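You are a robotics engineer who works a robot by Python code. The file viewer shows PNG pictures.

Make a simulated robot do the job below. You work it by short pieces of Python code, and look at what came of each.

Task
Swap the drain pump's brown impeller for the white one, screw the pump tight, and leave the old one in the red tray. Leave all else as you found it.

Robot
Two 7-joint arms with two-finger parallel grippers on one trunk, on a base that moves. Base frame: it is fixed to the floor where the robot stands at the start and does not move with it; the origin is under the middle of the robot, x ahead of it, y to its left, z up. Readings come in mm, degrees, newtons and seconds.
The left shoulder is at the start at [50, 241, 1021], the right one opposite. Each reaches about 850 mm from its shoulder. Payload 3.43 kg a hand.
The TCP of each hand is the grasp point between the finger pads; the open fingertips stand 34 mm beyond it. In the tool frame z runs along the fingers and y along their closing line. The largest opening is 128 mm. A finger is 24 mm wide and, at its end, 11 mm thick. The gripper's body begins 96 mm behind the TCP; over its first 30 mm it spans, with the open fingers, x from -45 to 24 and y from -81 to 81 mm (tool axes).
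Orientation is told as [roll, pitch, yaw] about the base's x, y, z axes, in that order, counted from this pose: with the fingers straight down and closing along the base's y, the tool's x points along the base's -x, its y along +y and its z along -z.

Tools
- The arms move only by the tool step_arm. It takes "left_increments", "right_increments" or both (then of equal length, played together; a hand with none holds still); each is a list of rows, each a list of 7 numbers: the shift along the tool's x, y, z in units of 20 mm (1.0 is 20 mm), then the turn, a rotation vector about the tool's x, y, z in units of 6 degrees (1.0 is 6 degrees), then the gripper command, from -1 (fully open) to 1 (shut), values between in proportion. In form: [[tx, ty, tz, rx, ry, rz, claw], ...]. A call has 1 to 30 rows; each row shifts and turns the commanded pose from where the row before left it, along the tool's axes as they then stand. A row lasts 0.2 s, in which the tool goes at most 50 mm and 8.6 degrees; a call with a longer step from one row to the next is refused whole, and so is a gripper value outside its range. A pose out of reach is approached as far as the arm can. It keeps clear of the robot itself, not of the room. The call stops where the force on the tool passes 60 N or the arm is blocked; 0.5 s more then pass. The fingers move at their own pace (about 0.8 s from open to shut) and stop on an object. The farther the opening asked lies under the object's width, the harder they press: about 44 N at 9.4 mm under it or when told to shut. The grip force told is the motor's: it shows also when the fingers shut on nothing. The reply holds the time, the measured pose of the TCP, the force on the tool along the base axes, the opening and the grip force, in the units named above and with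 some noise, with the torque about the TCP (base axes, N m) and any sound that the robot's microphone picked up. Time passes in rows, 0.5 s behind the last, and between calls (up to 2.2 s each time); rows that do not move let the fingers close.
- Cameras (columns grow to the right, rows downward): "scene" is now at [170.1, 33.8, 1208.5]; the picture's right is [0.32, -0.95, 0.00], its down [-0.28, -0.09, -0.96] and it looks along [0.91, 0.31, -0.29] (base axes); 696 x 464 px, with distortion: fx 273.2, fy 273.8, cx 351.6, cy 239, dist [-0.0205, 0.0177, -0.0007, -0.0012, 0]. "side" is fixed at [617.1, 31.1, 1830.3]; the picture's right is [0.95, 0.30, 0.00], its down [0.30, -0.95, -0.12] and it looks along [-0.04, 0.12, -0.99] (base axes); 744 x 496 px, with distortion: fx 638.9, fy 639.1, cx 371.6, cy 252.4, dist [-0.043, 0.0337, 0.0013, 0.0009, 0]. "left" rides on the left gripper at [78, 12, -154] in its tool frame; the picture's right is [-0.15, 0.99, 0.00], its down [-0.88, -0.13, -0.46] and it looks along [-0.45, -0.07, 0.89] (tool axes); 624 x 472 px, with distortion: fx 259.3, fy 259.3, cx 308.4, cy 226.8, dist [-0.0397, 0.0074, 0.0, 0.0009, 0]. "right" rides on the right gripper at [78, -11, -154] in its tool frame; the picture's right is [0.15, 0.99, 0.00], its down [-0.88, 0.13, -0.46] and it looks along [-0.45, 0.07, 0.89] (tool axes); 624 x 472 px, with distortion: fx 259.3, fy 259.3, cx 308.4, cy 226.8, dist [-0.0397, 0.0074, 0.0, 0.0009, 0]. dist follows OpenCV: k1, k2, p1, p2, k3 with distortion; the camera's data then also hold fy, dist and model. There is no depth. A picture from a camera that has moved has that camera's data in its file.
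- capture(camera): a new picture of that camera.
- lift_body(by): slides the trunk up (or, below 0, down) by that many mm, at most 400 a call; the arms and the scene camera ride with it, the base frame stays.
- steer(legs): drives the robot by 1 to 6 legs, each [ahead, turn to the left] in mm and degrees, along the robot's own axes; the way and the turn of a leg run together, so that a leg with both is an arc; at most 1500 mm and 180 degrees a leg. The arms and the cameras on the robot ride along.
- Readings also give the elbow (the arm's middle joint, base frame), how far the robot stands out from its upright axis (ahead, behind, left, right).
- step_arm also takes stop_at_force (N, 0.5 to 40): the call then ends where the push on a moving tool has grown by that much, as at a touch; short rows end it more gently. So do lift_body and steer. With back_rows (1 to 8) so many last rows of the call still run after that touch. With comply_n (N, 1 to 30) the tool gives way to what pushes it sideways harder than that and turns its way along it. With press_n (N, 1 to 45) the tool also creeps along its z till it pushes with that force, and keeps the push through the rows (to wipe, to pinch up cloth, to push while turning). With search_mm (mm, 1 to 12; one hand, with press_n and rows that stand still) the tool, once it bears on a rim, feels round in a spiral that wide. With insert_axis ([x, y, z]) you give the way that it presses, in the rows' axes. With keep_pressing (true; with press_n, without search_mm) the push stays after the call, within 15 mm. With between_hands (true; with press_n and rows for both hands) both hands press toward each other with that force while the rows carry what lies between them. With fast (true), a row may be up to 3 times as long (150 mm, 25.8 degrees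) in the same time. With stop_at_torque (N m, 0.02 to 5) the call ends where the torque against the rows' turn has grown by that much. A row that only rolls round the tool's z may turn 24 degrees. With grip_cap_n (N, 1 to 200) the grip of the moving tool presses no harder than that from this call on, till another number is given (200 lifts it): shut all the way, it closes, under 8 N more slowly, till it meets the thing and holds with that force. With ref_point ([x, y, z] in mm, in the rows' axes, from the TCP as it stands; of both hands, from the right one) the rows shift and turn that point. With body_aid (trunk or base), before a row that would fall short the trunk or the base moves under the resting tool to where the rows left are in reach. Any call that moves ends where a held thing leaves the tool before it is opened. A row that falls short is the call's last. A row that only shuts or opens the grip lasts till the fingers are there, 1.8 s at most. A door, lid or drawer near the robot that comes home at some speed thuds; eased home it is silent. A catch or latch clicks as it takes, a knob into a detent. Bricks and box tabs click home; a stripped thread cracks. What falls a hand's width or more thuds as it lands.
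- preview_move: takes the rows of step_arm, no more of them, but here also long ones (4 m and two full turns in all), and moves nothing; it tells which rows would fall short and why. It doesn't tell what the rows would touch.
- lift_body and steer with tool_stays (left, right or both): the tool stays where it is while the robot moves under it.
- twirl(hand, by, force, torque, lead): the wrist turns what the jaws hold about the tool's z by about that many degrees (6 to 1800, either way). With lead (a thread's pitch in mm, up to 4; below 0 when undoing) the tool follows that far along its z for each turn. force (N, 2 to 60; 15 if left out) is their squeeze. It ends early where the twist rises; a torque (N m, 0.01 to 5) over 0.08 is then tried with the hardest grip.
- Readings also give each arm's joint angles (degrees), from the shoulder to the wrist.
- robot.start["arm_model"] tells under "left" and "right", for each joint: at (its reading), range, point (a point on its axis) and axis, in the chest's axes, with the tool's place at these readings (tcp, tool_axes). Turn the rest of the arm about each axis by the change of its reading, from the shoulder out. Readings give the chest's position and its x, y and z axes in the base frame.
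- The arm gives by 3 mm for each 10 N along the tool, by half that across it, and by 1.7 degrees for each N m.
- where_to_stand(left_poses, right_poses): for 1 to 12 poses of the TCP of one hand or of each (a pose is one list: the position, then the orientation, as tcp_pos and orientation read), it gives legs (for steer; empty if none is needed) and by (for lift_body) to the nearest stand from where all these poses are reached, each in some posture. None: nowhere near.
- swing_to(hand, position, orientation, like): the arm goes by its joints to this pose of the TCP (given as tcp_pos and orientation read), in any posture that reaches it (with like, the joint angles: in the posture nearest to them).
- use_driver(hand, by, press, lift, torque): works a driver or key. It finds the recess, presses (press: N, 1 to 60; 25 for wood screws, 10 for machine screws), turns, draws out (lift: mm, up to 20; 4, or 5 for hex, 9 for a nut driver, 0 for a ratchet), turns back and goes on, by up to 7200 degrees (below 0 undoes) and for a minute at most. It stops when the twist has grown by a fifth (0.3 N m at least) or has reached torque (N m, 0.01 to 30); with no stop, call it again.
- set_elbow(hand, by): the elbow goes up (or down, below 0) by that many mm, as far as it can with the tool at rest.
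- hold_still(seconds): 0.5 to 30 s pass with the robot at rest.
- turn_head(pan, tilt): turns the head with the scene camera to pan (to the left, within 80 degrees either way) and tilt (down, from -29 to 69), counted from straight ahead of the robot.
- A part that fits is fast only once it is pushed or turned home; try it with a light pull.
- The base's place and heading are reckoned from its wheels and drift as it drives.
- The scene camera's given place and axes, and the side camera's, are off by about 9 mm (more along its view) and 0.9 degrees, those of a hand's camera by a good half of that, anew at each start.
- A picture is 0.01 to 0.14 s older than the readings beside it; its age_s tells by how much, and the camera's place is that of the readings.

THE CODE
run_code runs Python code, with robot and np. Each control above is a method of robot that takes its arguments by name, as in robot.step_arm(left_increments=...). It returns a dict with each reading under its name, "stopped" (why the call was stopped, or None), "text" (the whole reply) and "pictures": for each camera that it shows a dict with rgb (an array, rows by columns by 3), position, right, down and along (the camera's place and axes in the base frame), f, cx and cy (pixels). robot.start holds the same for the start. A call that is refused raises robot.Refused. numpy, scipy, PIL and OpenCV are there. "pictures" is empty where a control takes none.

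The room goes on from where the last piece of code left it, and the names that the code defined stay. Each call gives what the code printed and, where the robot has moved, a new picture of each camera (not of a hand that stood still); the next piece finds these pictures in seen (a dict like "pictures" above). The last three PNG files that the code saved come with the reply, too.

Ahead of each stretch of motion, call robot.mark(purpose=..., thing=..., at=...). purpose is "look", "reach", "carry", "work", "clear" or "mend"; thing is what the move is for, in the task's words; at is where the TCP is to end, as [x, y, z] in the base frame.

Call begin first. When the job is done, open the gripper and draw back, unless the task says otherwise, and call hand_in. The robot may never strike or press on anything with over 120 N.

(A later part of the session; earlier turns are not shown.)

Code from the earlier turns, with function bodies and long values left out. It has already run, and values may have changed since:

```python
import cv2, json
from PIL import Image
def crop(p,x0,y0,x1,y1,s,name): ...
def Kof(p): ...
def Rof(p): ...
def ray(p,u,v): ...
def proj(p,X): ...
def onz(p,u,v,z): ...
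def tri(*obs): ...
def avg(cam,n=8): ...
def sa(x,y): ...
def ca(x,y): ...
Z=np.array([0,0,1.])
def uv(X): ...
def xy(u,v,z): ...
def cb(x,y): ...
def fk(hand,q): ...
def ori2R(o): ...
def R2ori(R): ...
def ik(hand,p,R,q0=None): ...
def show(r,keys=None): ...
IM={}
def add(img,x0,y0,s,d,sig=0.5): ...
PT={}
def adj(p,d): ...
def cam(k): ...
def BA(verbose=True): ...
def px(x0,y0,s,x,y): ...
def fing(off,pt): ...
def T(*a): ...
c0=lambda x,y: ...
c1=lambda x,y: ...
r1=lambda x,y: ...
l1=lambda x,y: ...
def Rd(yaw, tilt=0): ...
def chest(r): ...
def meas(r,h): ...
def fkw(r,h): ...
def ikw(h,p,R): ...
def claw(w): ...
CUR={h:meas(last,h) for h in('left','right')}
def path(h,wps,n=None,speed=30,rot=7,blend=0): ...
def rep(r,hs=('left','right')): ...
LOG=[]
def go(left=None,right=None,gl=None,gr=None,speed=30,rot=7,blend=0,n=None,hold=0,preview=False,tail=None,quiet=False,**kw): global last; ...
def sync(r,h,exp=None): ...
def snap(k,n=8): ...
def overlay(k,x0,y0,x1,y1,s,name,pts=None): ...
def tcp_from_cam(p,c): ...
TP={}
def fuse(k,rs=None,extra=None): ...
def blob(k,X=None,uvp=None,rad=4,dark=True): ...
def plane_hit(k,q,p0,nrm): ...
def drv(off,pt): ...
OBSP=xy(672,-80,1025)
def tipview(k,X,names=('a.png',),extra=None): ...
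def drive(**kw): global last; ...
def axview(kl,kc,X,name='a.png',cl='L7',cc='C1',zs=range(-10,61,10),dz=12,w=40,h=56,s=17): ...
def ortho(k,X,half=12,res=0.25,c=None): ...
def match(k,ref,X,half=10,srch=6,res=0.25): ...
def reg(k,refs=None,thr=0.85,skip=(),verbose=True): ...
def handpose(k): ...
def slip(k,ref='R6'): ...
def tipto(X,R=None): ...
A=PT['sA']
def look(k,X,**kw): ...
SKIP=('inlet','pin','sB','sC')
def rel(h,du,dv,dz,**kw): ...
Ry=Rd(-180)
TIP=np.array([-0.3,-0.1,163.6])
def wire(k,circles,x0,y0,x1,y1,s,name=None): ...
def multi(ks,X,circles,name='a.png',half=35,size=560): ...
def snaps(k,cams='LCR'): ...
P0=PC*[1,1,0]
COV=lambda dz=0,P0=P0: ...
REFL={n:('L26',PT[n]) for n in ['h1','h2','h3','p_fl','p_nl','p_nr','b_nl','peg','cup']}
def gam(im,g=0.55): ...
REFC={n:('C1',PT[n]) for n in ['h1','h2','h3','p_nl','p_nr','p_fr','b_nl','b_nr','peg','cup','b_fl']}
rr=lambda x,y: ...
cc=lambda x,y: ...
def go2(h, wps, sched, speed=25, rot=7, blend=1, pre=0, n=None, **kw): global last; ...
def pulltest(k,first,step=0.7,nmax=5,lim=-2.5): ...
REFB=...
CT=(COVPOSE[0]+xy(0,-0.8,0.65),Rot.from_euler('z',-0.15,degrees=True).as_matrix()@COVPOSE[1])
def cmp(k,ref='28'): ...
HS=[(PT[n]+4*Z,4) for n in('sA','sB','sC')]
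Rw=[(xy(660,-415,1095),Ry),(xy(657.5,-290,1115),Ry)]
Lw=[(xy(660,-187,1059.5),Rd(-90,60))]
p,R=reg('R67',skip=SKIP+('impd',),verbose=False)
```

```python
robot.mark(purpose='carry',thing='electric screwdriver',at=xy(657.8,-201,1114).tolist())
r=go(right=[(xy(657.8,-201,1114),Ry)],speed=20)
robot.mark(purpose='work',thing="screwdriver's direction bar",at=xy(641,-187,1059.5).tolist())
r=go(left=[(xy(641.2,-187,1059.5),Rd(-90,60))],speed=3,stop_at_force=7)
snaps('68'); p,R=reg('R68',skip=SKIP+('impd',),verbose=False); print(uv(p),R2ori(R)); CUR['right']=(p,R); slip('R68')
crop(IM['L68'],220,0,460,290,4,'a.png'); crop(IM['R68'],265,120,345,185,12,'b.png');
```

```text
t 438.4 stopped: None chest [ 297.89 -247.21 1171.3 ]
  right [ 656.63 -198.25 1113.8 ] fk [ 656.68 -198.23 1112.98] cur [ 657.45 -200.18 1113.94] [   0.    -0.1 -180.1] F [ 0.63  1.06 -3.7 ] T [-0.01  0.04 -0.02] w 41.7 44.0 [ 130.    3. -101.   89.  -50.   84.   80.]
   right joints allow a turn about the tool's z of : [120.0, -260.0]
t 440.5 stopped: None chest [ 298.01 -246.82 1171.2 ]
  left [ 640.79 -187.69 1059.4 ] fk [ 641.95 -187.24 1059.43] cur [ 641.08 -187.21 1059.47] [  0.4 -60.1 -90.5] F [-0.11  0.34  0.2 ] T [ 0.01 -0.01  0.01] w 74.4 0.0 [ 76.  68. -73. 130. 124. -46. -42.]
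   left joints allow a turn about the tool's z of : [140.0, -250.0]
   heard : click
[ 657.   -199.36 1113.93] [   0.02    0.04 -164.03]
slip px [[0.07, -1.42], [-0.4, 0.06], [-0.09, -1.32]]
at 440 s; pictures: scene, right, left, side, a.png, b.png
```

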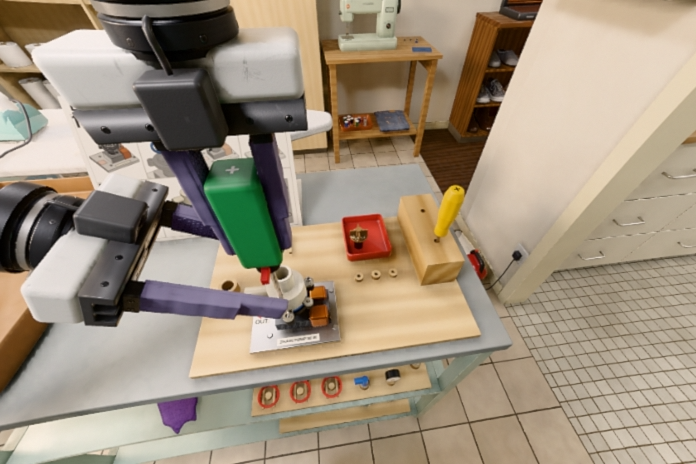

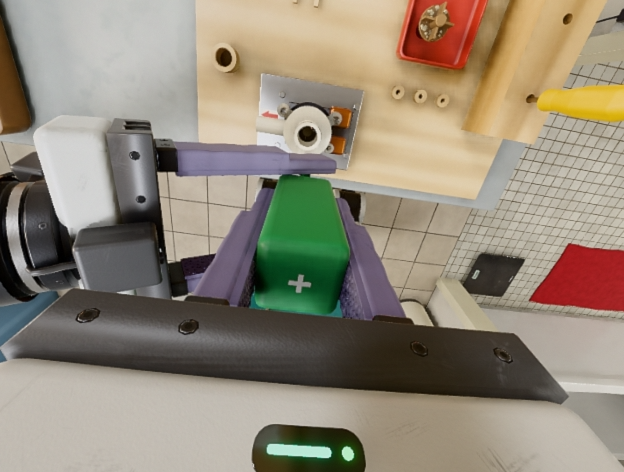

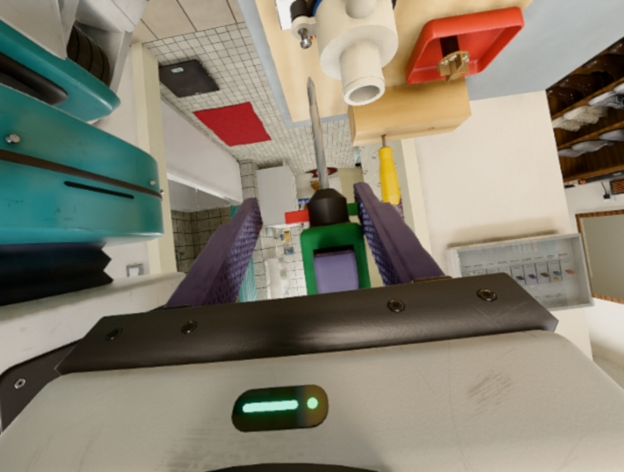

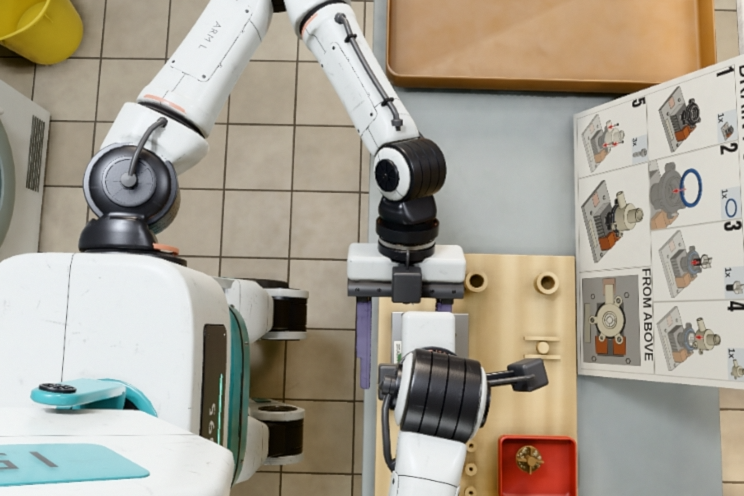

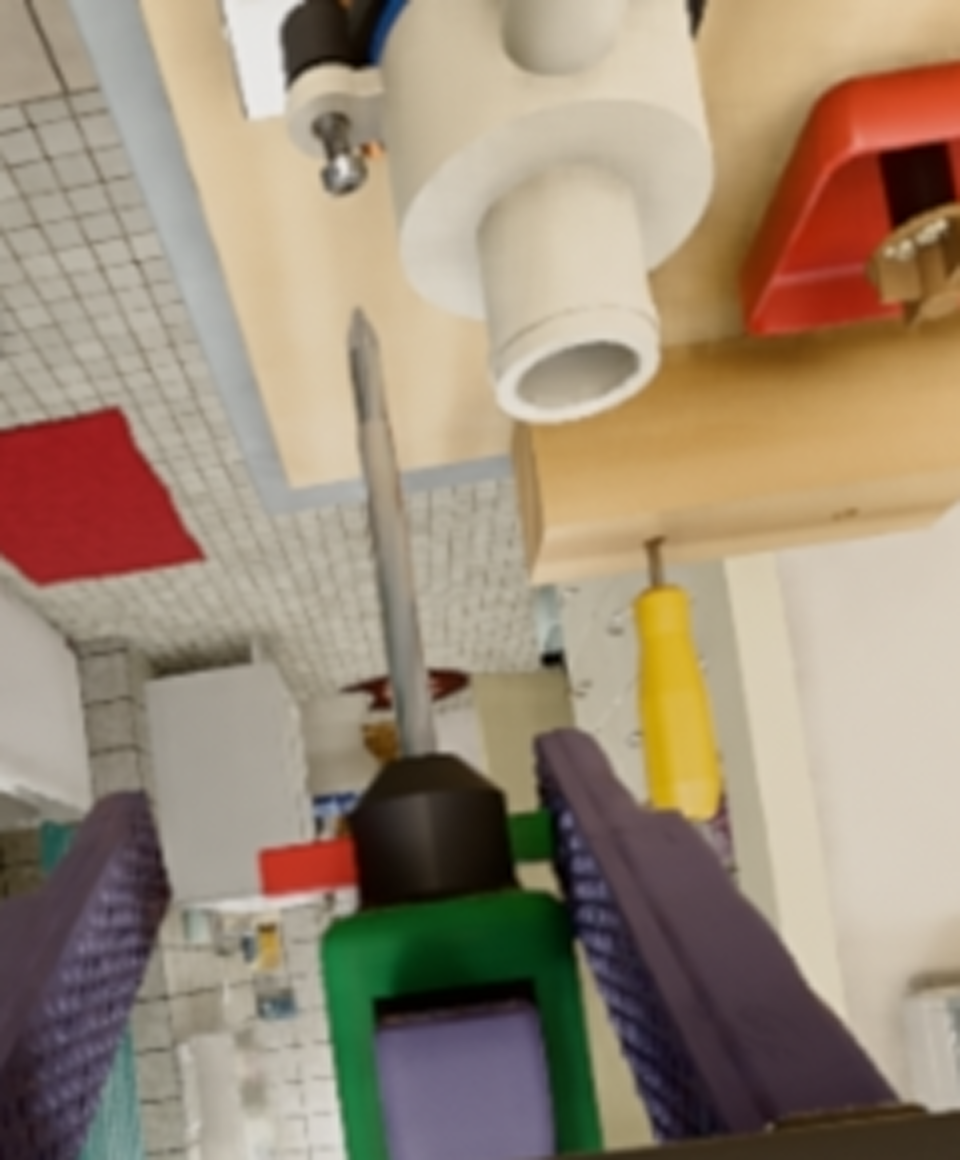

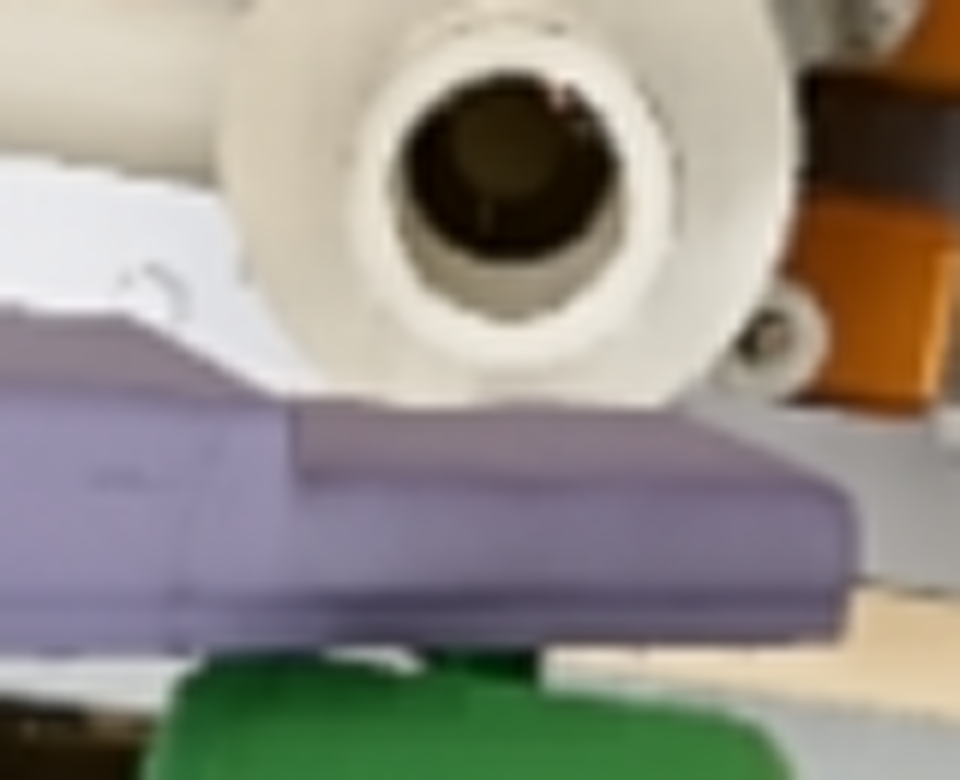

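```python
robot.mark(purpose='clear',thing="screwdriver's direction bar",at=OBSP.tolist())
r=go(left=[(xy(650,-170,1056),Rd(-90,60)),(xy(654,-135,1046),Rd(-90,60)),(OBSP,Rd(-90,60))],blend=1,speed=25)
AH=xy(658.2,-203.3,921.3)
robot.mark(purpose='reach',thing='near pump screw',at=tipto(AH+4*Z,Ry)[0].tolist())
r=go(right=[tipto(AH+12*Z,Ry),tipto(AH+4*Z,Ry)],speed=8)
snaps('69')
overlay('L69',270,85,390,195,10,'b.png')
p,R=reg('R69',skip=SKIP+('impd',)); CUR['right']=(p,R); print('tip-AH',uv(p+R@TIP-AH))
reg('C69',REFC,verbose=False)
def ax3(k,X,name='a.png',cl=None,dz=8,pts=()):
    ims=[]
    for c in 'LCR':
        ck=cl if (c=='L' and cl) else c+k; w,h,s=30,44,15
        q=proj(cam(ck),X+dz*Z)[0]; x0,y0=int(q[0])-w//2,max(0,int(q[1])-h//2)
        im=crop(IM[c+k],x0,y0,x0+w,y0+h,s,name).copy(); print(c+k,'origin',x0,y0,'scale',s,'width',w*s,end='; ')
        for z in range(-10,51,10):
            a=(proj(cam(ck),X+z*Z)[0]-[x0,y0]+.5)*s-.5; cv2.circle(im,tuple(int(round(t)) for t in a),3 if z==0 else 2,(255,0,255),-1)
        for Y in pts:
            a=(proj(cam(ck),Y)[0]-[x0,y0]+.5)*s-.5; cv2.circle(im,tuple(int(round(t)) for t in a),2,(0,255,255),-1)
        ims.append(im)
    print(); Image.fromarray(np.hstack(ims)).save(name)
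ax3('69',A,pts=[AH,p+R@TIP])
```

```text
t 442.2 stopped: None chest [ 298.01 -246.82 1171.2 ]
  left [ 673.65  -79.88 1024.5 ] fk [ 673.58  -78.18 1024.97] cur [ 672.5   -79.97 1024.85] [  0.4 -60.2 -90.6] F [ 0.26 -0.18  0.2 ] T [ 0.   -0.02  0.01] w 74.4 0.0 [ 65.  79. -68. 117. 139. -58. -70.]
   left joints allow a turn about the tool's z of : [100.0, -240.0]
t 443.5 stopped: None chest [ 297.49 -247.5  1170.5 ]
  right [ 658.71 -203.88 1088.1 ] fk [ 658.94 -203.26 1086.87] cur [ 658.56 -203.55 1088.66] [  -0.1    0.  -180. ] F [ 0.1  0.7 -3.8] T [ 0.01  0.04 -0.02] w 41.7 44.2 [ 128.    4. -103.   92.  -51.   80.   80.]
   right joints allow a turn about the tool's z of : [120.0, -260.0]
R69 [ 0.25  0.48 -1.12 -0.01  0.02  0.1 ] {'h1': [-0.0, 0.1], 'h2': [0.2, -0.1], 'h3': [0.0, -0.2], 'p_fl': [-0.3, -0.2], 'p_fr': [0.1, 0.2], 'p_nl': [-0.1, 0.0], 'p_nr': [-0.0, 0.2], 'b_nl': [0.1, 0.1], 'b_nr': [-0.1, 0.2], 'arrow': [0.1, -0.1]}
tip-AH [ 0.77 -0.26  4.  ]
L69 origin 275 123 scale 15 width 450; C69 origin 272 289 scale 15 width 450; R69 origin 284 145 scale 15 width 450;
at 443 s; pictures: scene, right, left, side, b.png, a.png
```

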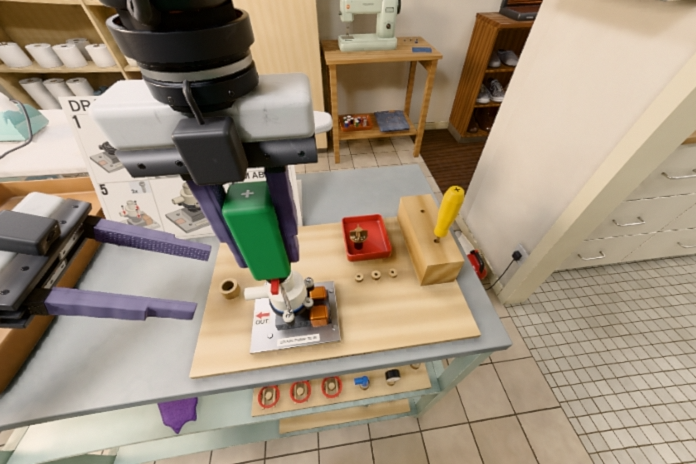

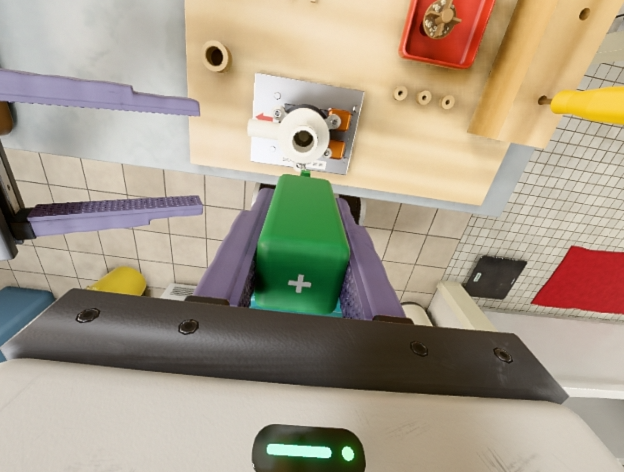

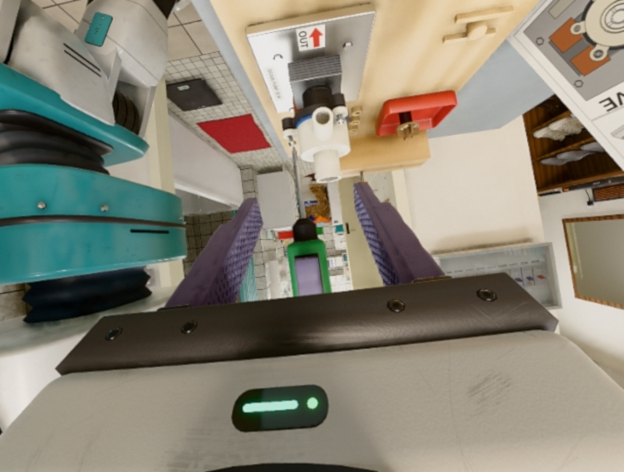

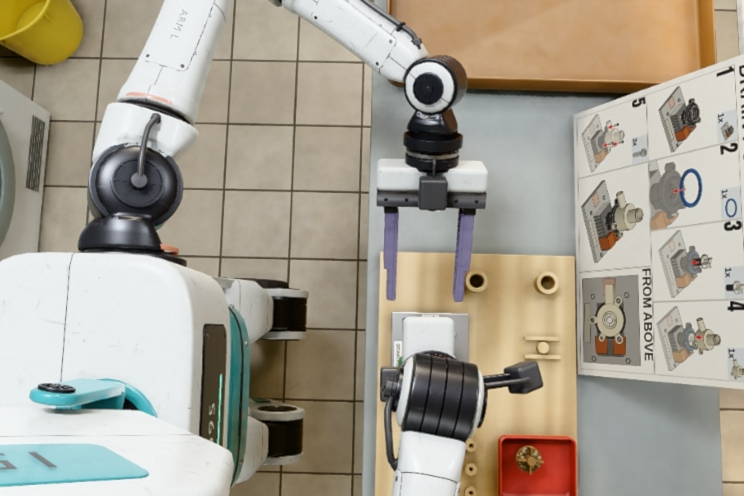

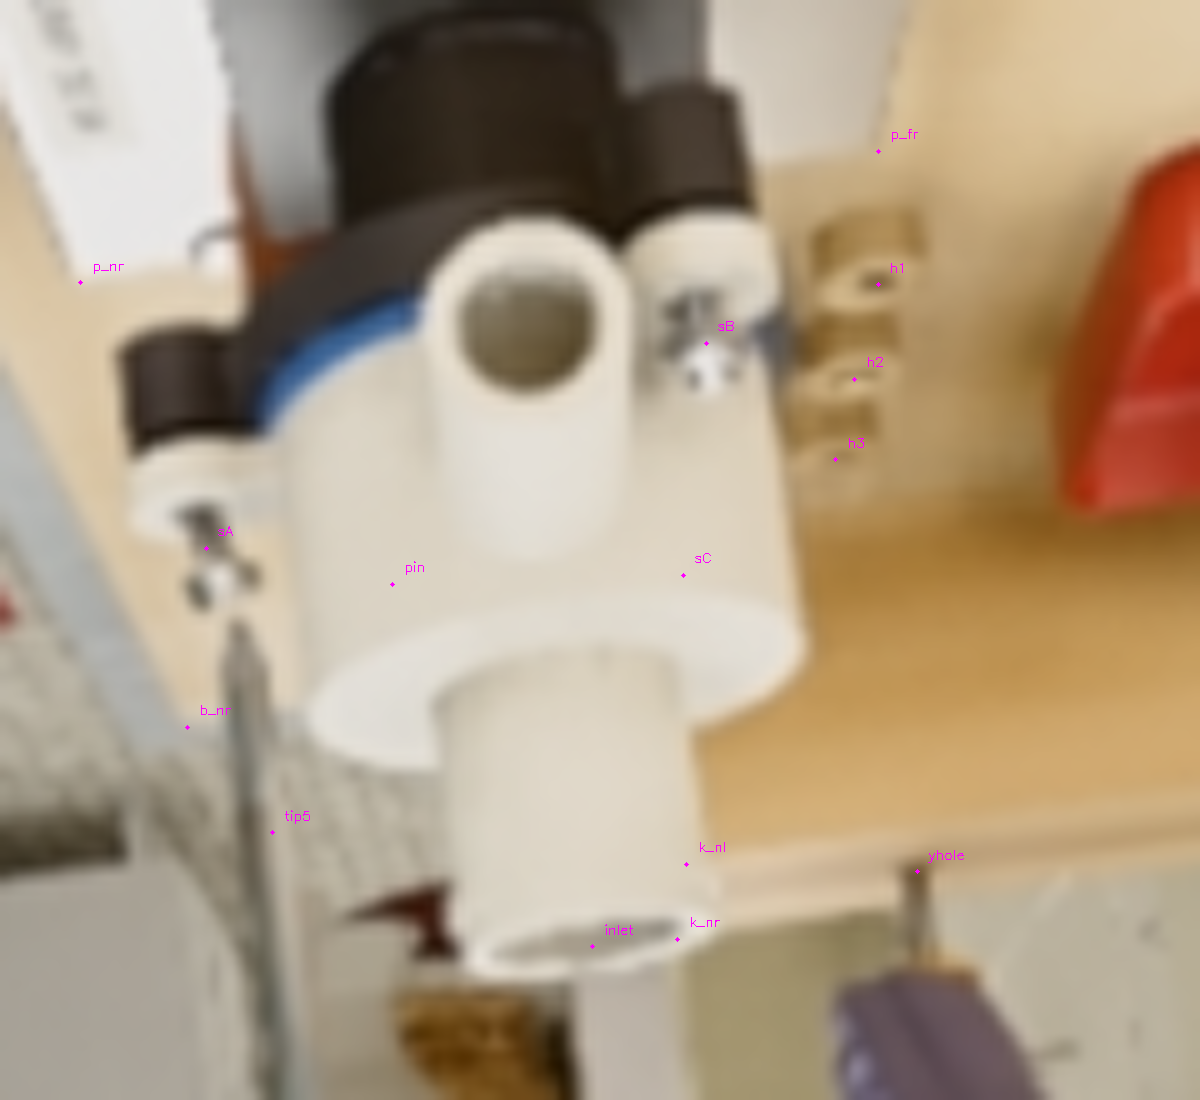

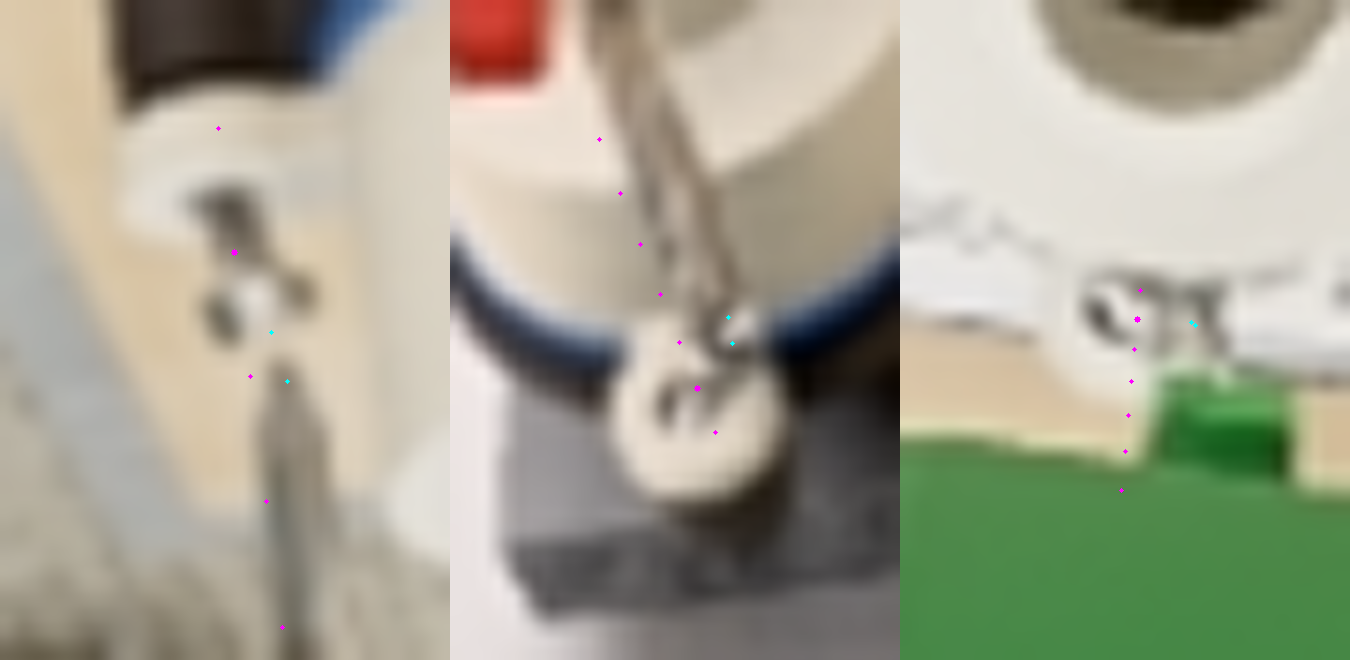

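```python
p=look('70',AH)
print(p, uv(p[0]))
```

```text
R70 [ 0.26  0.48 -1.11 -0.01  0.02  0.1 ] {'h1': [-0.0, 0.1], 'h2': [0.2, -0.1], 'h3': [0.0, -0.2], 'p_fl': [-0.3, -0.2], 'p_fr': [0.1, 0.2], 'p_nl': [-0.1, 0.0], 'p_nr': [0.0, 0.2], 'b_nl': [0.1, 0.1], 'b_nr': [-0.1, 0.2], 'arrow': [0.1, -0.1]}
tcp [ 659.22 -203.64 1088.89] [   0.01    0.02 -180.03] tip-X [ 0.77 -0.26  3.99]
L70 origin 274 125 scale 17 width 680
C70 origin 268 279 scale 17 width 680
(array([ 689.93,   -6.82, 1088.89]), array([[ 0.96,  0.28,  0.  ],
       [ 0.28, -0.96, -0.  ],
       [ 0.  ,  0.  , -1.  ]])) [ 659.22 -203.64 1088.89]
at 443 s; pictures: a.png
```

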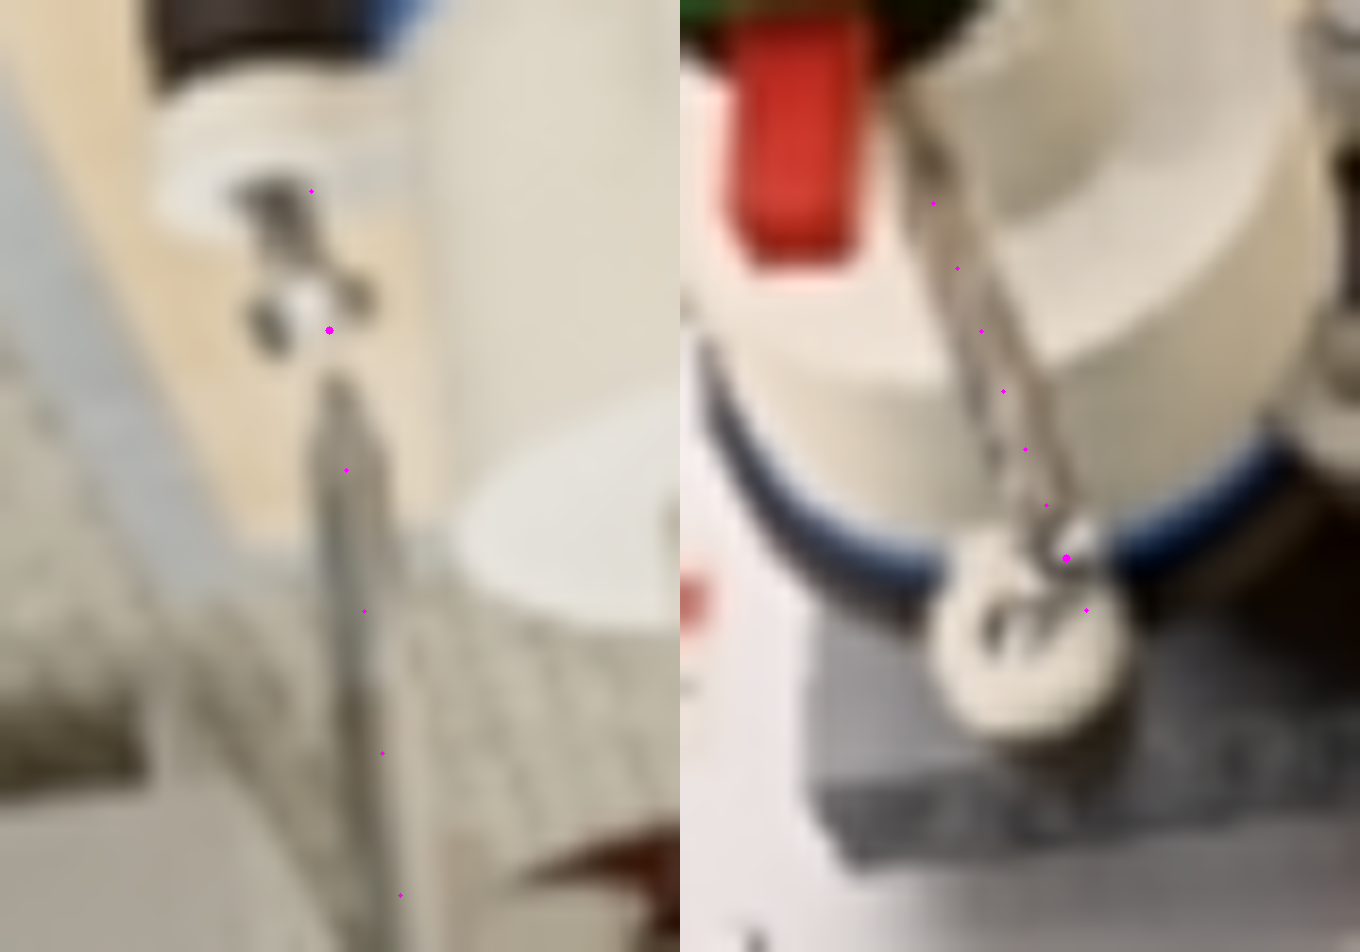

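```python
snap('S70')
a=np.hstack([IM['L70']['rgb'],IM['R70']['rgb']])
Image.fromarray(a).save('b.png')
ax3('70',A,pts=[AH,p[0]+p[1]@TIP])
c=IM['C70']['rgb'];s=IM['S70']['rgb']
Image.fromarray(np.hstack([np.pad(c,((0,32),(0,0),(0,0))),s])).save('c.png')
print(uv(CUR['right'][0]))
```

```text
L70 origin 276 124 scale 15 width 450; C70 origin 271 290 scale 15 width 450; R70 origin 284 145 scale 15 width 450; 
[ 659.22 -203.64 1088.9 ]
at 443 s; pictures: b.png, a.png, c.png
```

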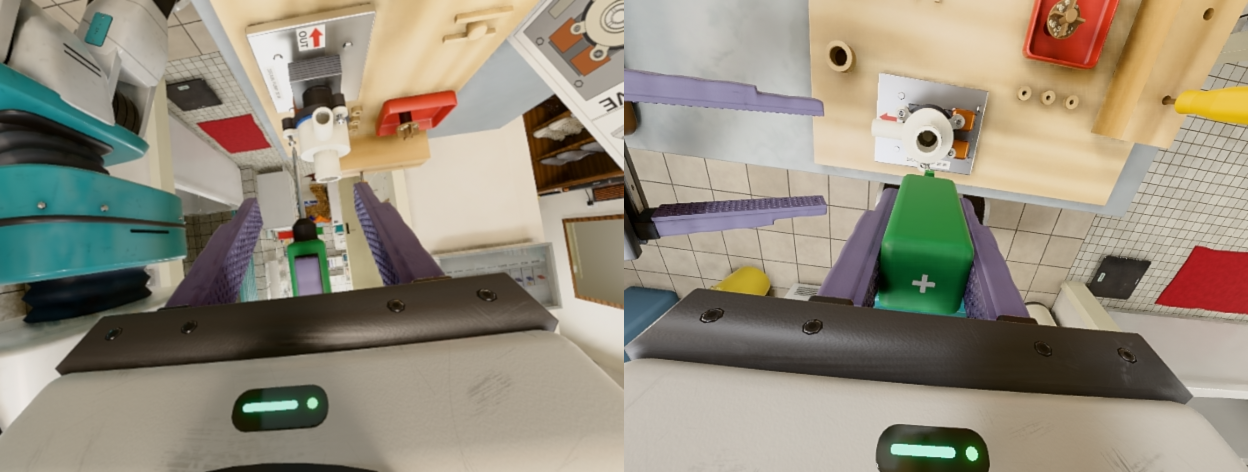

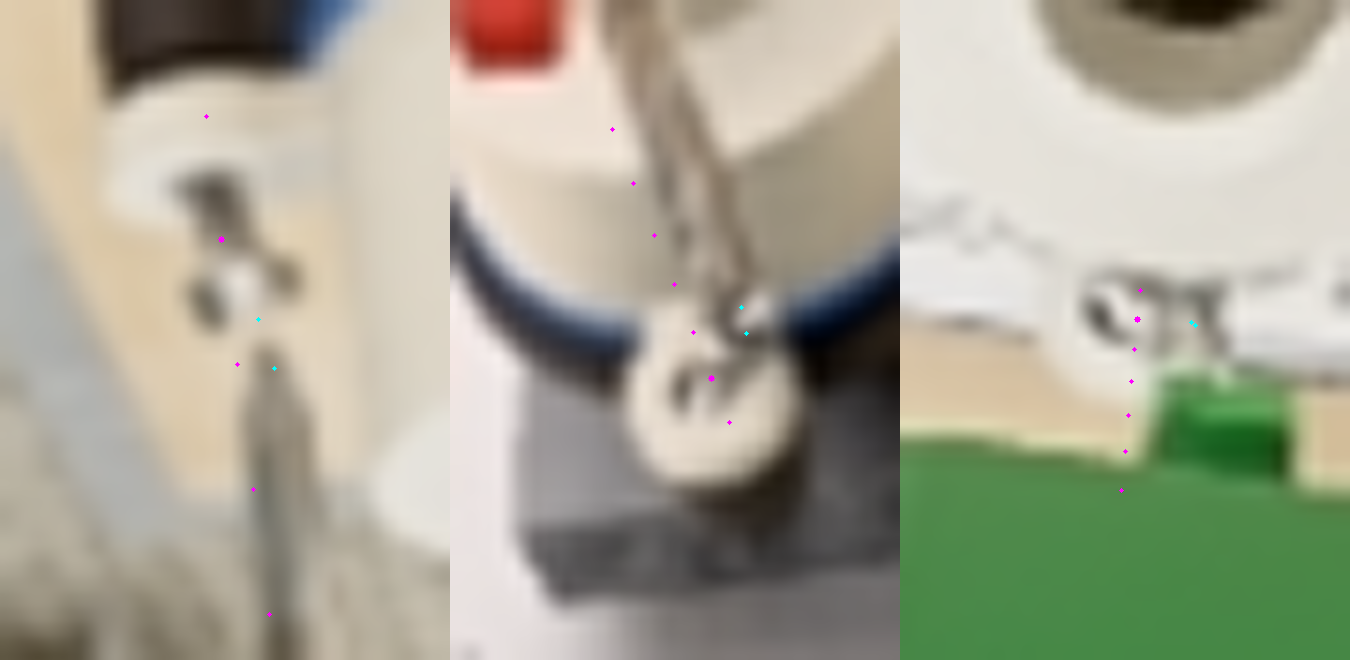

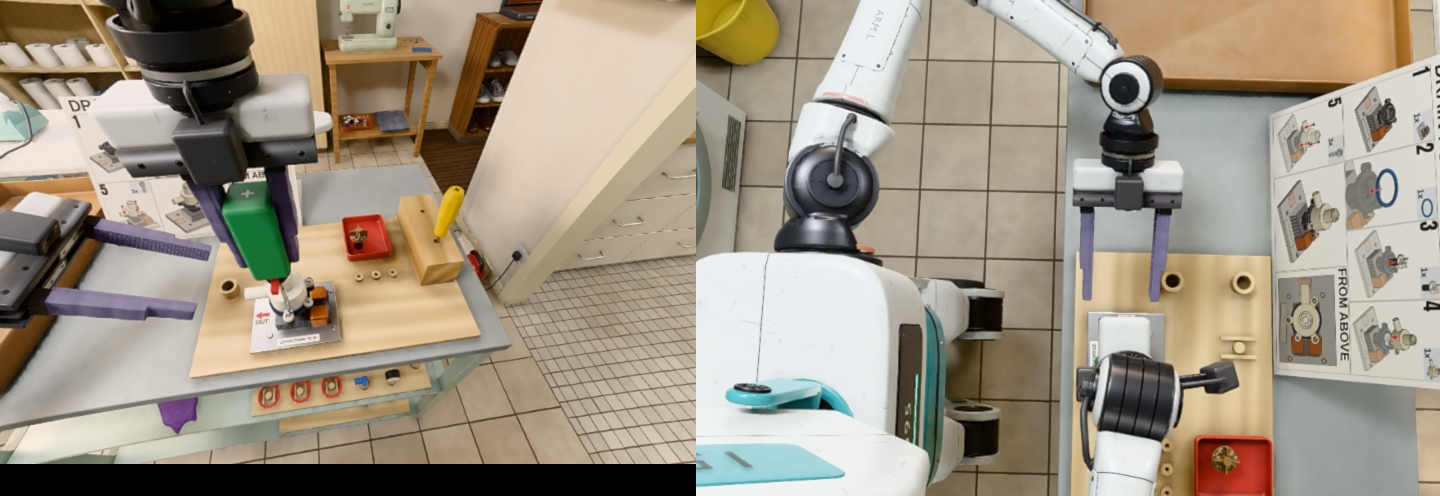

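```python
tgt=CUR['right'][0]+xy(-1.2,0.6,-7.0)
robot.mark(purpose='work',thing='pump screw (near one), set the bit in',at=tgt.tolist())
r=go(right=[(CUR['right'][0]+xy(-1.0,0.3,-2.5),None),(tgt,None)],speed=1.2,hold=3,stop_at_force=2.5)
p=look('71',AH)
ax3('71',A,name='b.png',pts=[AH,p[0]+p[1]@TIP])
```

```text
t 445.5 stopped: stopped in row 8 (right hand): the force on the tool changed by as much as was asked; the commanded pose now lies on the row's line, as far along as the tool got chest [ 297.37 -247.57 1170.5 ]
  right [ 657.97 -203.56 1084.8 ] fk [ 657.11 -202.77 1083.7 ] cur [ 657.97 -203.56 1084.8 ] [   0.1    0.  -180. ] F [-0.2  -0.67 -1.5 ] T [-0.1  -0.08 -0.03] w 41.7 43.6 [ 128.    4. -104.   93.  -52.   80.   81.]
   right joints allow a turn about the tool's z of : [120.0, -260.0]
   stopped in row 8 (right hand) : the force on the tool changed by as much as was asked; the commanded pose now lies on the row's line, as far along as the tool got
R71 [ 0.76  0.06 -0.46 -0.02  0.03  0.15] {'h1': [0.1, -0.2], 'h2': [-0.2, 0.0], 'h3': [-0.1, 0.1], 'p_fl': [0.1, -0.3], 'p_fr': [0.2, 0.1], 'p_nl': [-0.0, -0.0], 'p_nr': [-0.0, 0.1], 'b_nl': [-0.0, 0.2], 'b_nr': [0.1, 0.1], 'arrow': [-0.0, -0.2]}
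tcp [ 657.6  -204.08 1084.77] [   0.17    0.05 -180.06] tip-X [-0.76 -1.16 -0.13]
L71 origin 274 125 scale 17 width 680
C71 origin 268 279 scale 17 width 680
L71 origin 276 124 scale 15 width 450; C71 origin 271 290 scale 15 width 450; R71 origin 283 144 scale 15 width 450;
at 446 s; pictures: scene, right, side, a.png, b.png
```

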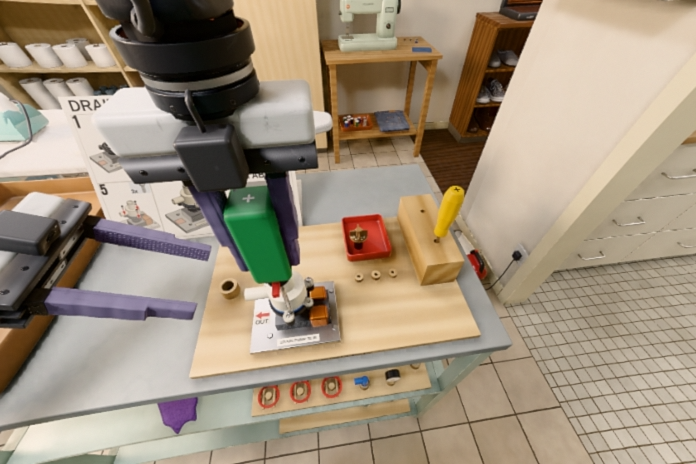

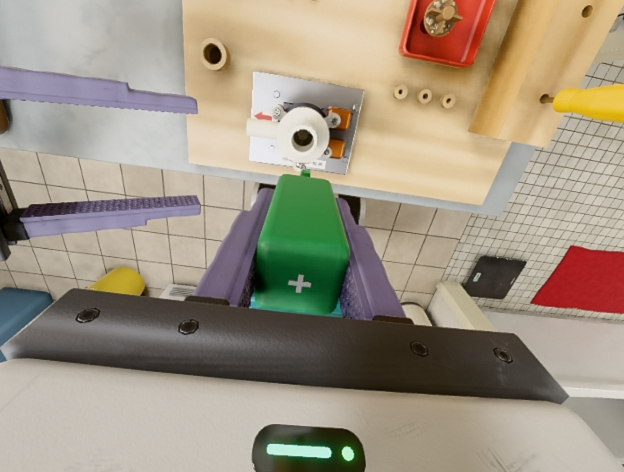

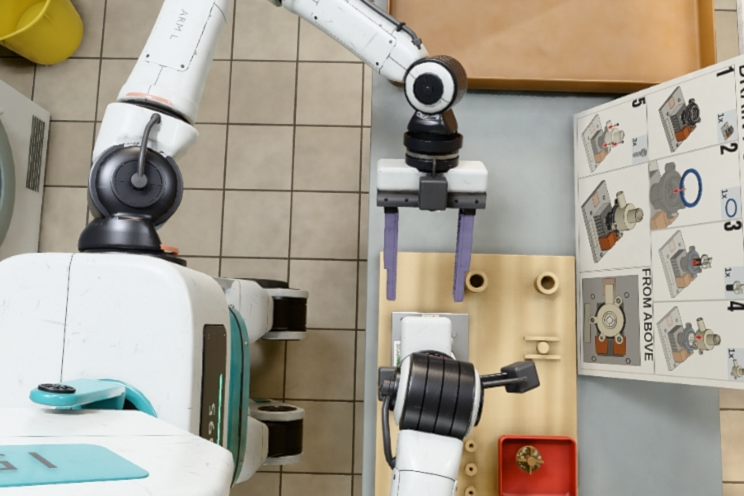

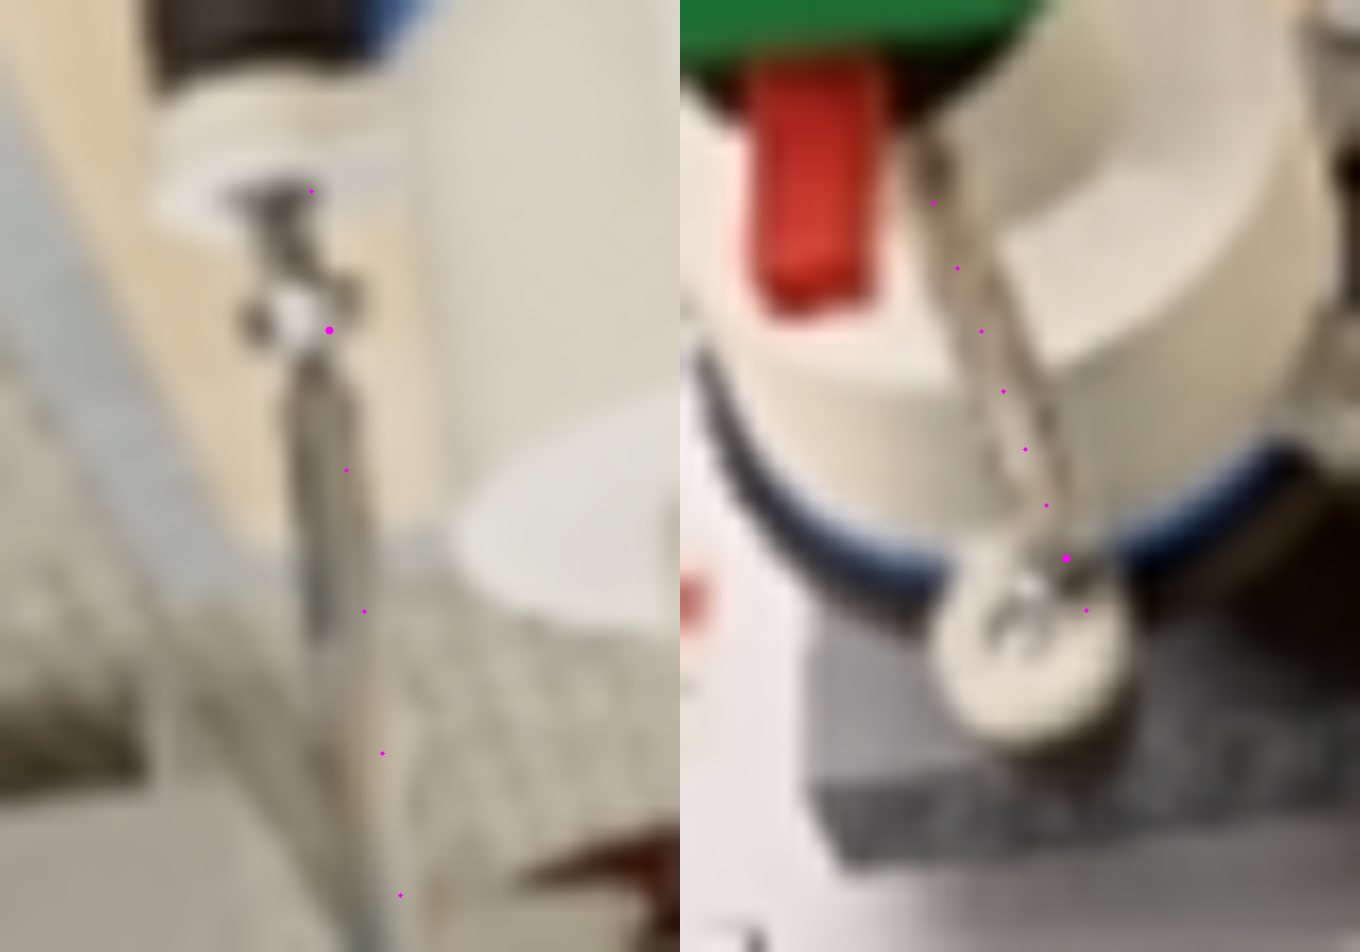

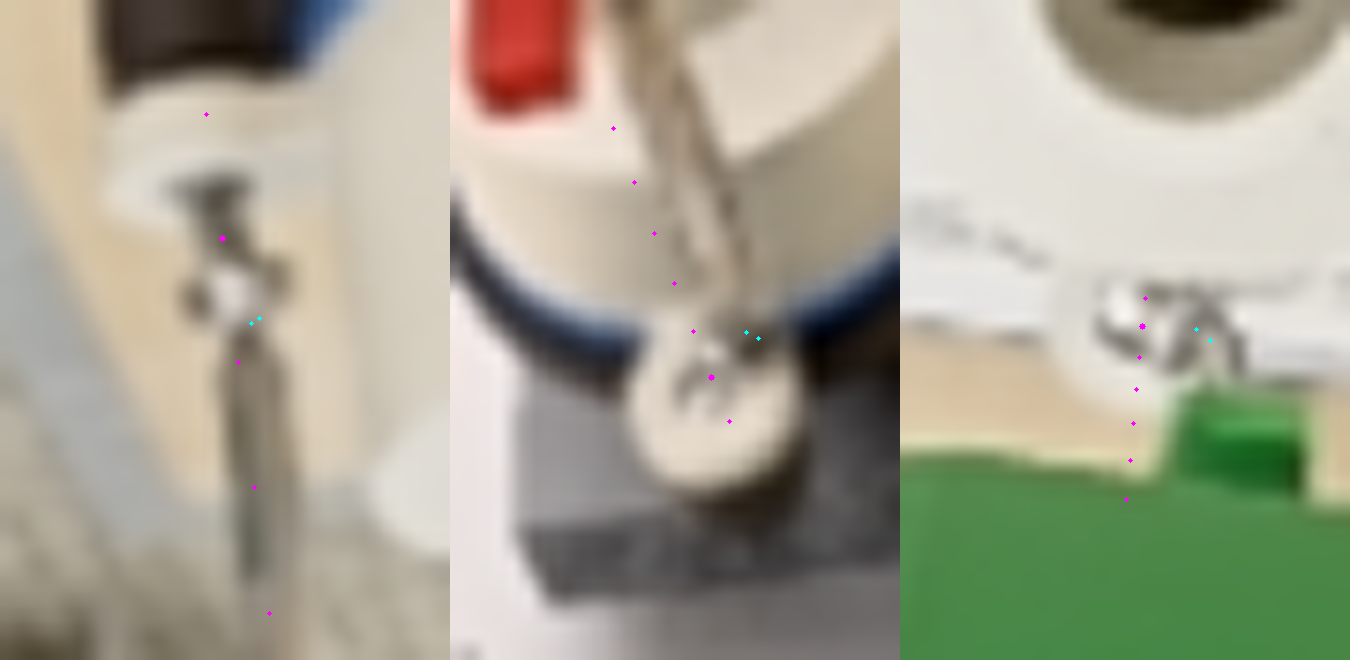

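```python
for q in LOG[-4:]: print(uv(q['right_force']),uv(q['right_ft_torque']))
print(uv(p[0]+p[1]@TIP-A))
CUR['right']=(p[0].copy(),CUR['right'][1])
tgt=tipto(A+5.0*Z,Ry)
print(uv(tgt[0]))
robot.mark(purpose='mend',thing='leaning pump screw',at=tgt[0].tolist())
r=go(right=[tgt],speed=1.0,hold=3,stop_at_force=5)
p=look('72',A)
ax3('72',A,name='b.png',pts=[AH,p[0]+p[1]@TIP])
```

```text
[-0.34 -1.15 -2.9 ] [-0.03  0.03  0.  ]
[-0.78  0.54 -3.6 ] [-0.01 -0.03  0.  ]
[ 0.1  0.7 -3.8] [ 0.01  0.04 -0.02]
[-0.2  -0.67 -1.5 ] [-0.1  -0.08 -0.03]
[ 0.85 -5.49  4.99]
[ 656.89 -199.07 1084.78]
t 447.7 stopped: None chest [ 297.21 -247.73 1170.5 ]
  right [ 655.35 -196.93 1085.7 ] fk [ 655.96 -198.4  1084.18] cur [ 656.43 -198.43 1085.05] [   0.5    0.1 -179.9] F [ 0.2  -2.15  0.8 ] T [-0.35 -0.1   0.  ] w 41.7 43.9 [ 128.    3. -103.   92.  -52.   80.   81.]
   left_mean force : [0.21, 0.18, 0.08]
   right_mean force : [0.99, -2.26, 1.17]
   right joints allow a turn about the tool's z of : [120.0, -260.0]
R72 [ 0.68  0.26 -1.16 -0.02  0.05  0.16] {'h1': [-0.1, -0.2], 'h2': [0.1, 0.1], 'h3': [-0.2, 0.1], 'p_fl': [0.0, -0.6], 'p_fr': [0.3, 0.1], 'p_nl': [-0.0, 0.0], 'p_nr': [-0.1, 0.3], 'b_nl': [-0.0, 0.1], 'b_nr': [0.2, -0.0], 'arrow': [0.1, -0.1]}
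tcp [ 656.44 -198.68 1085.98] [   0.59    0.17 -180.05] tip-X [ 0.01 -1.29  6.21]
L72 origin 271 120 scale 17 width 680
C72 origin 266 282 scale 17 width 680
L72 origin 276 123 scale 15 width 450; C72 origin 271 290 scale 15 width 450; R72 origin 287 144 scale 15 width 450;
at 448 s; pictures: scene, right, side, a.png, b.png
```

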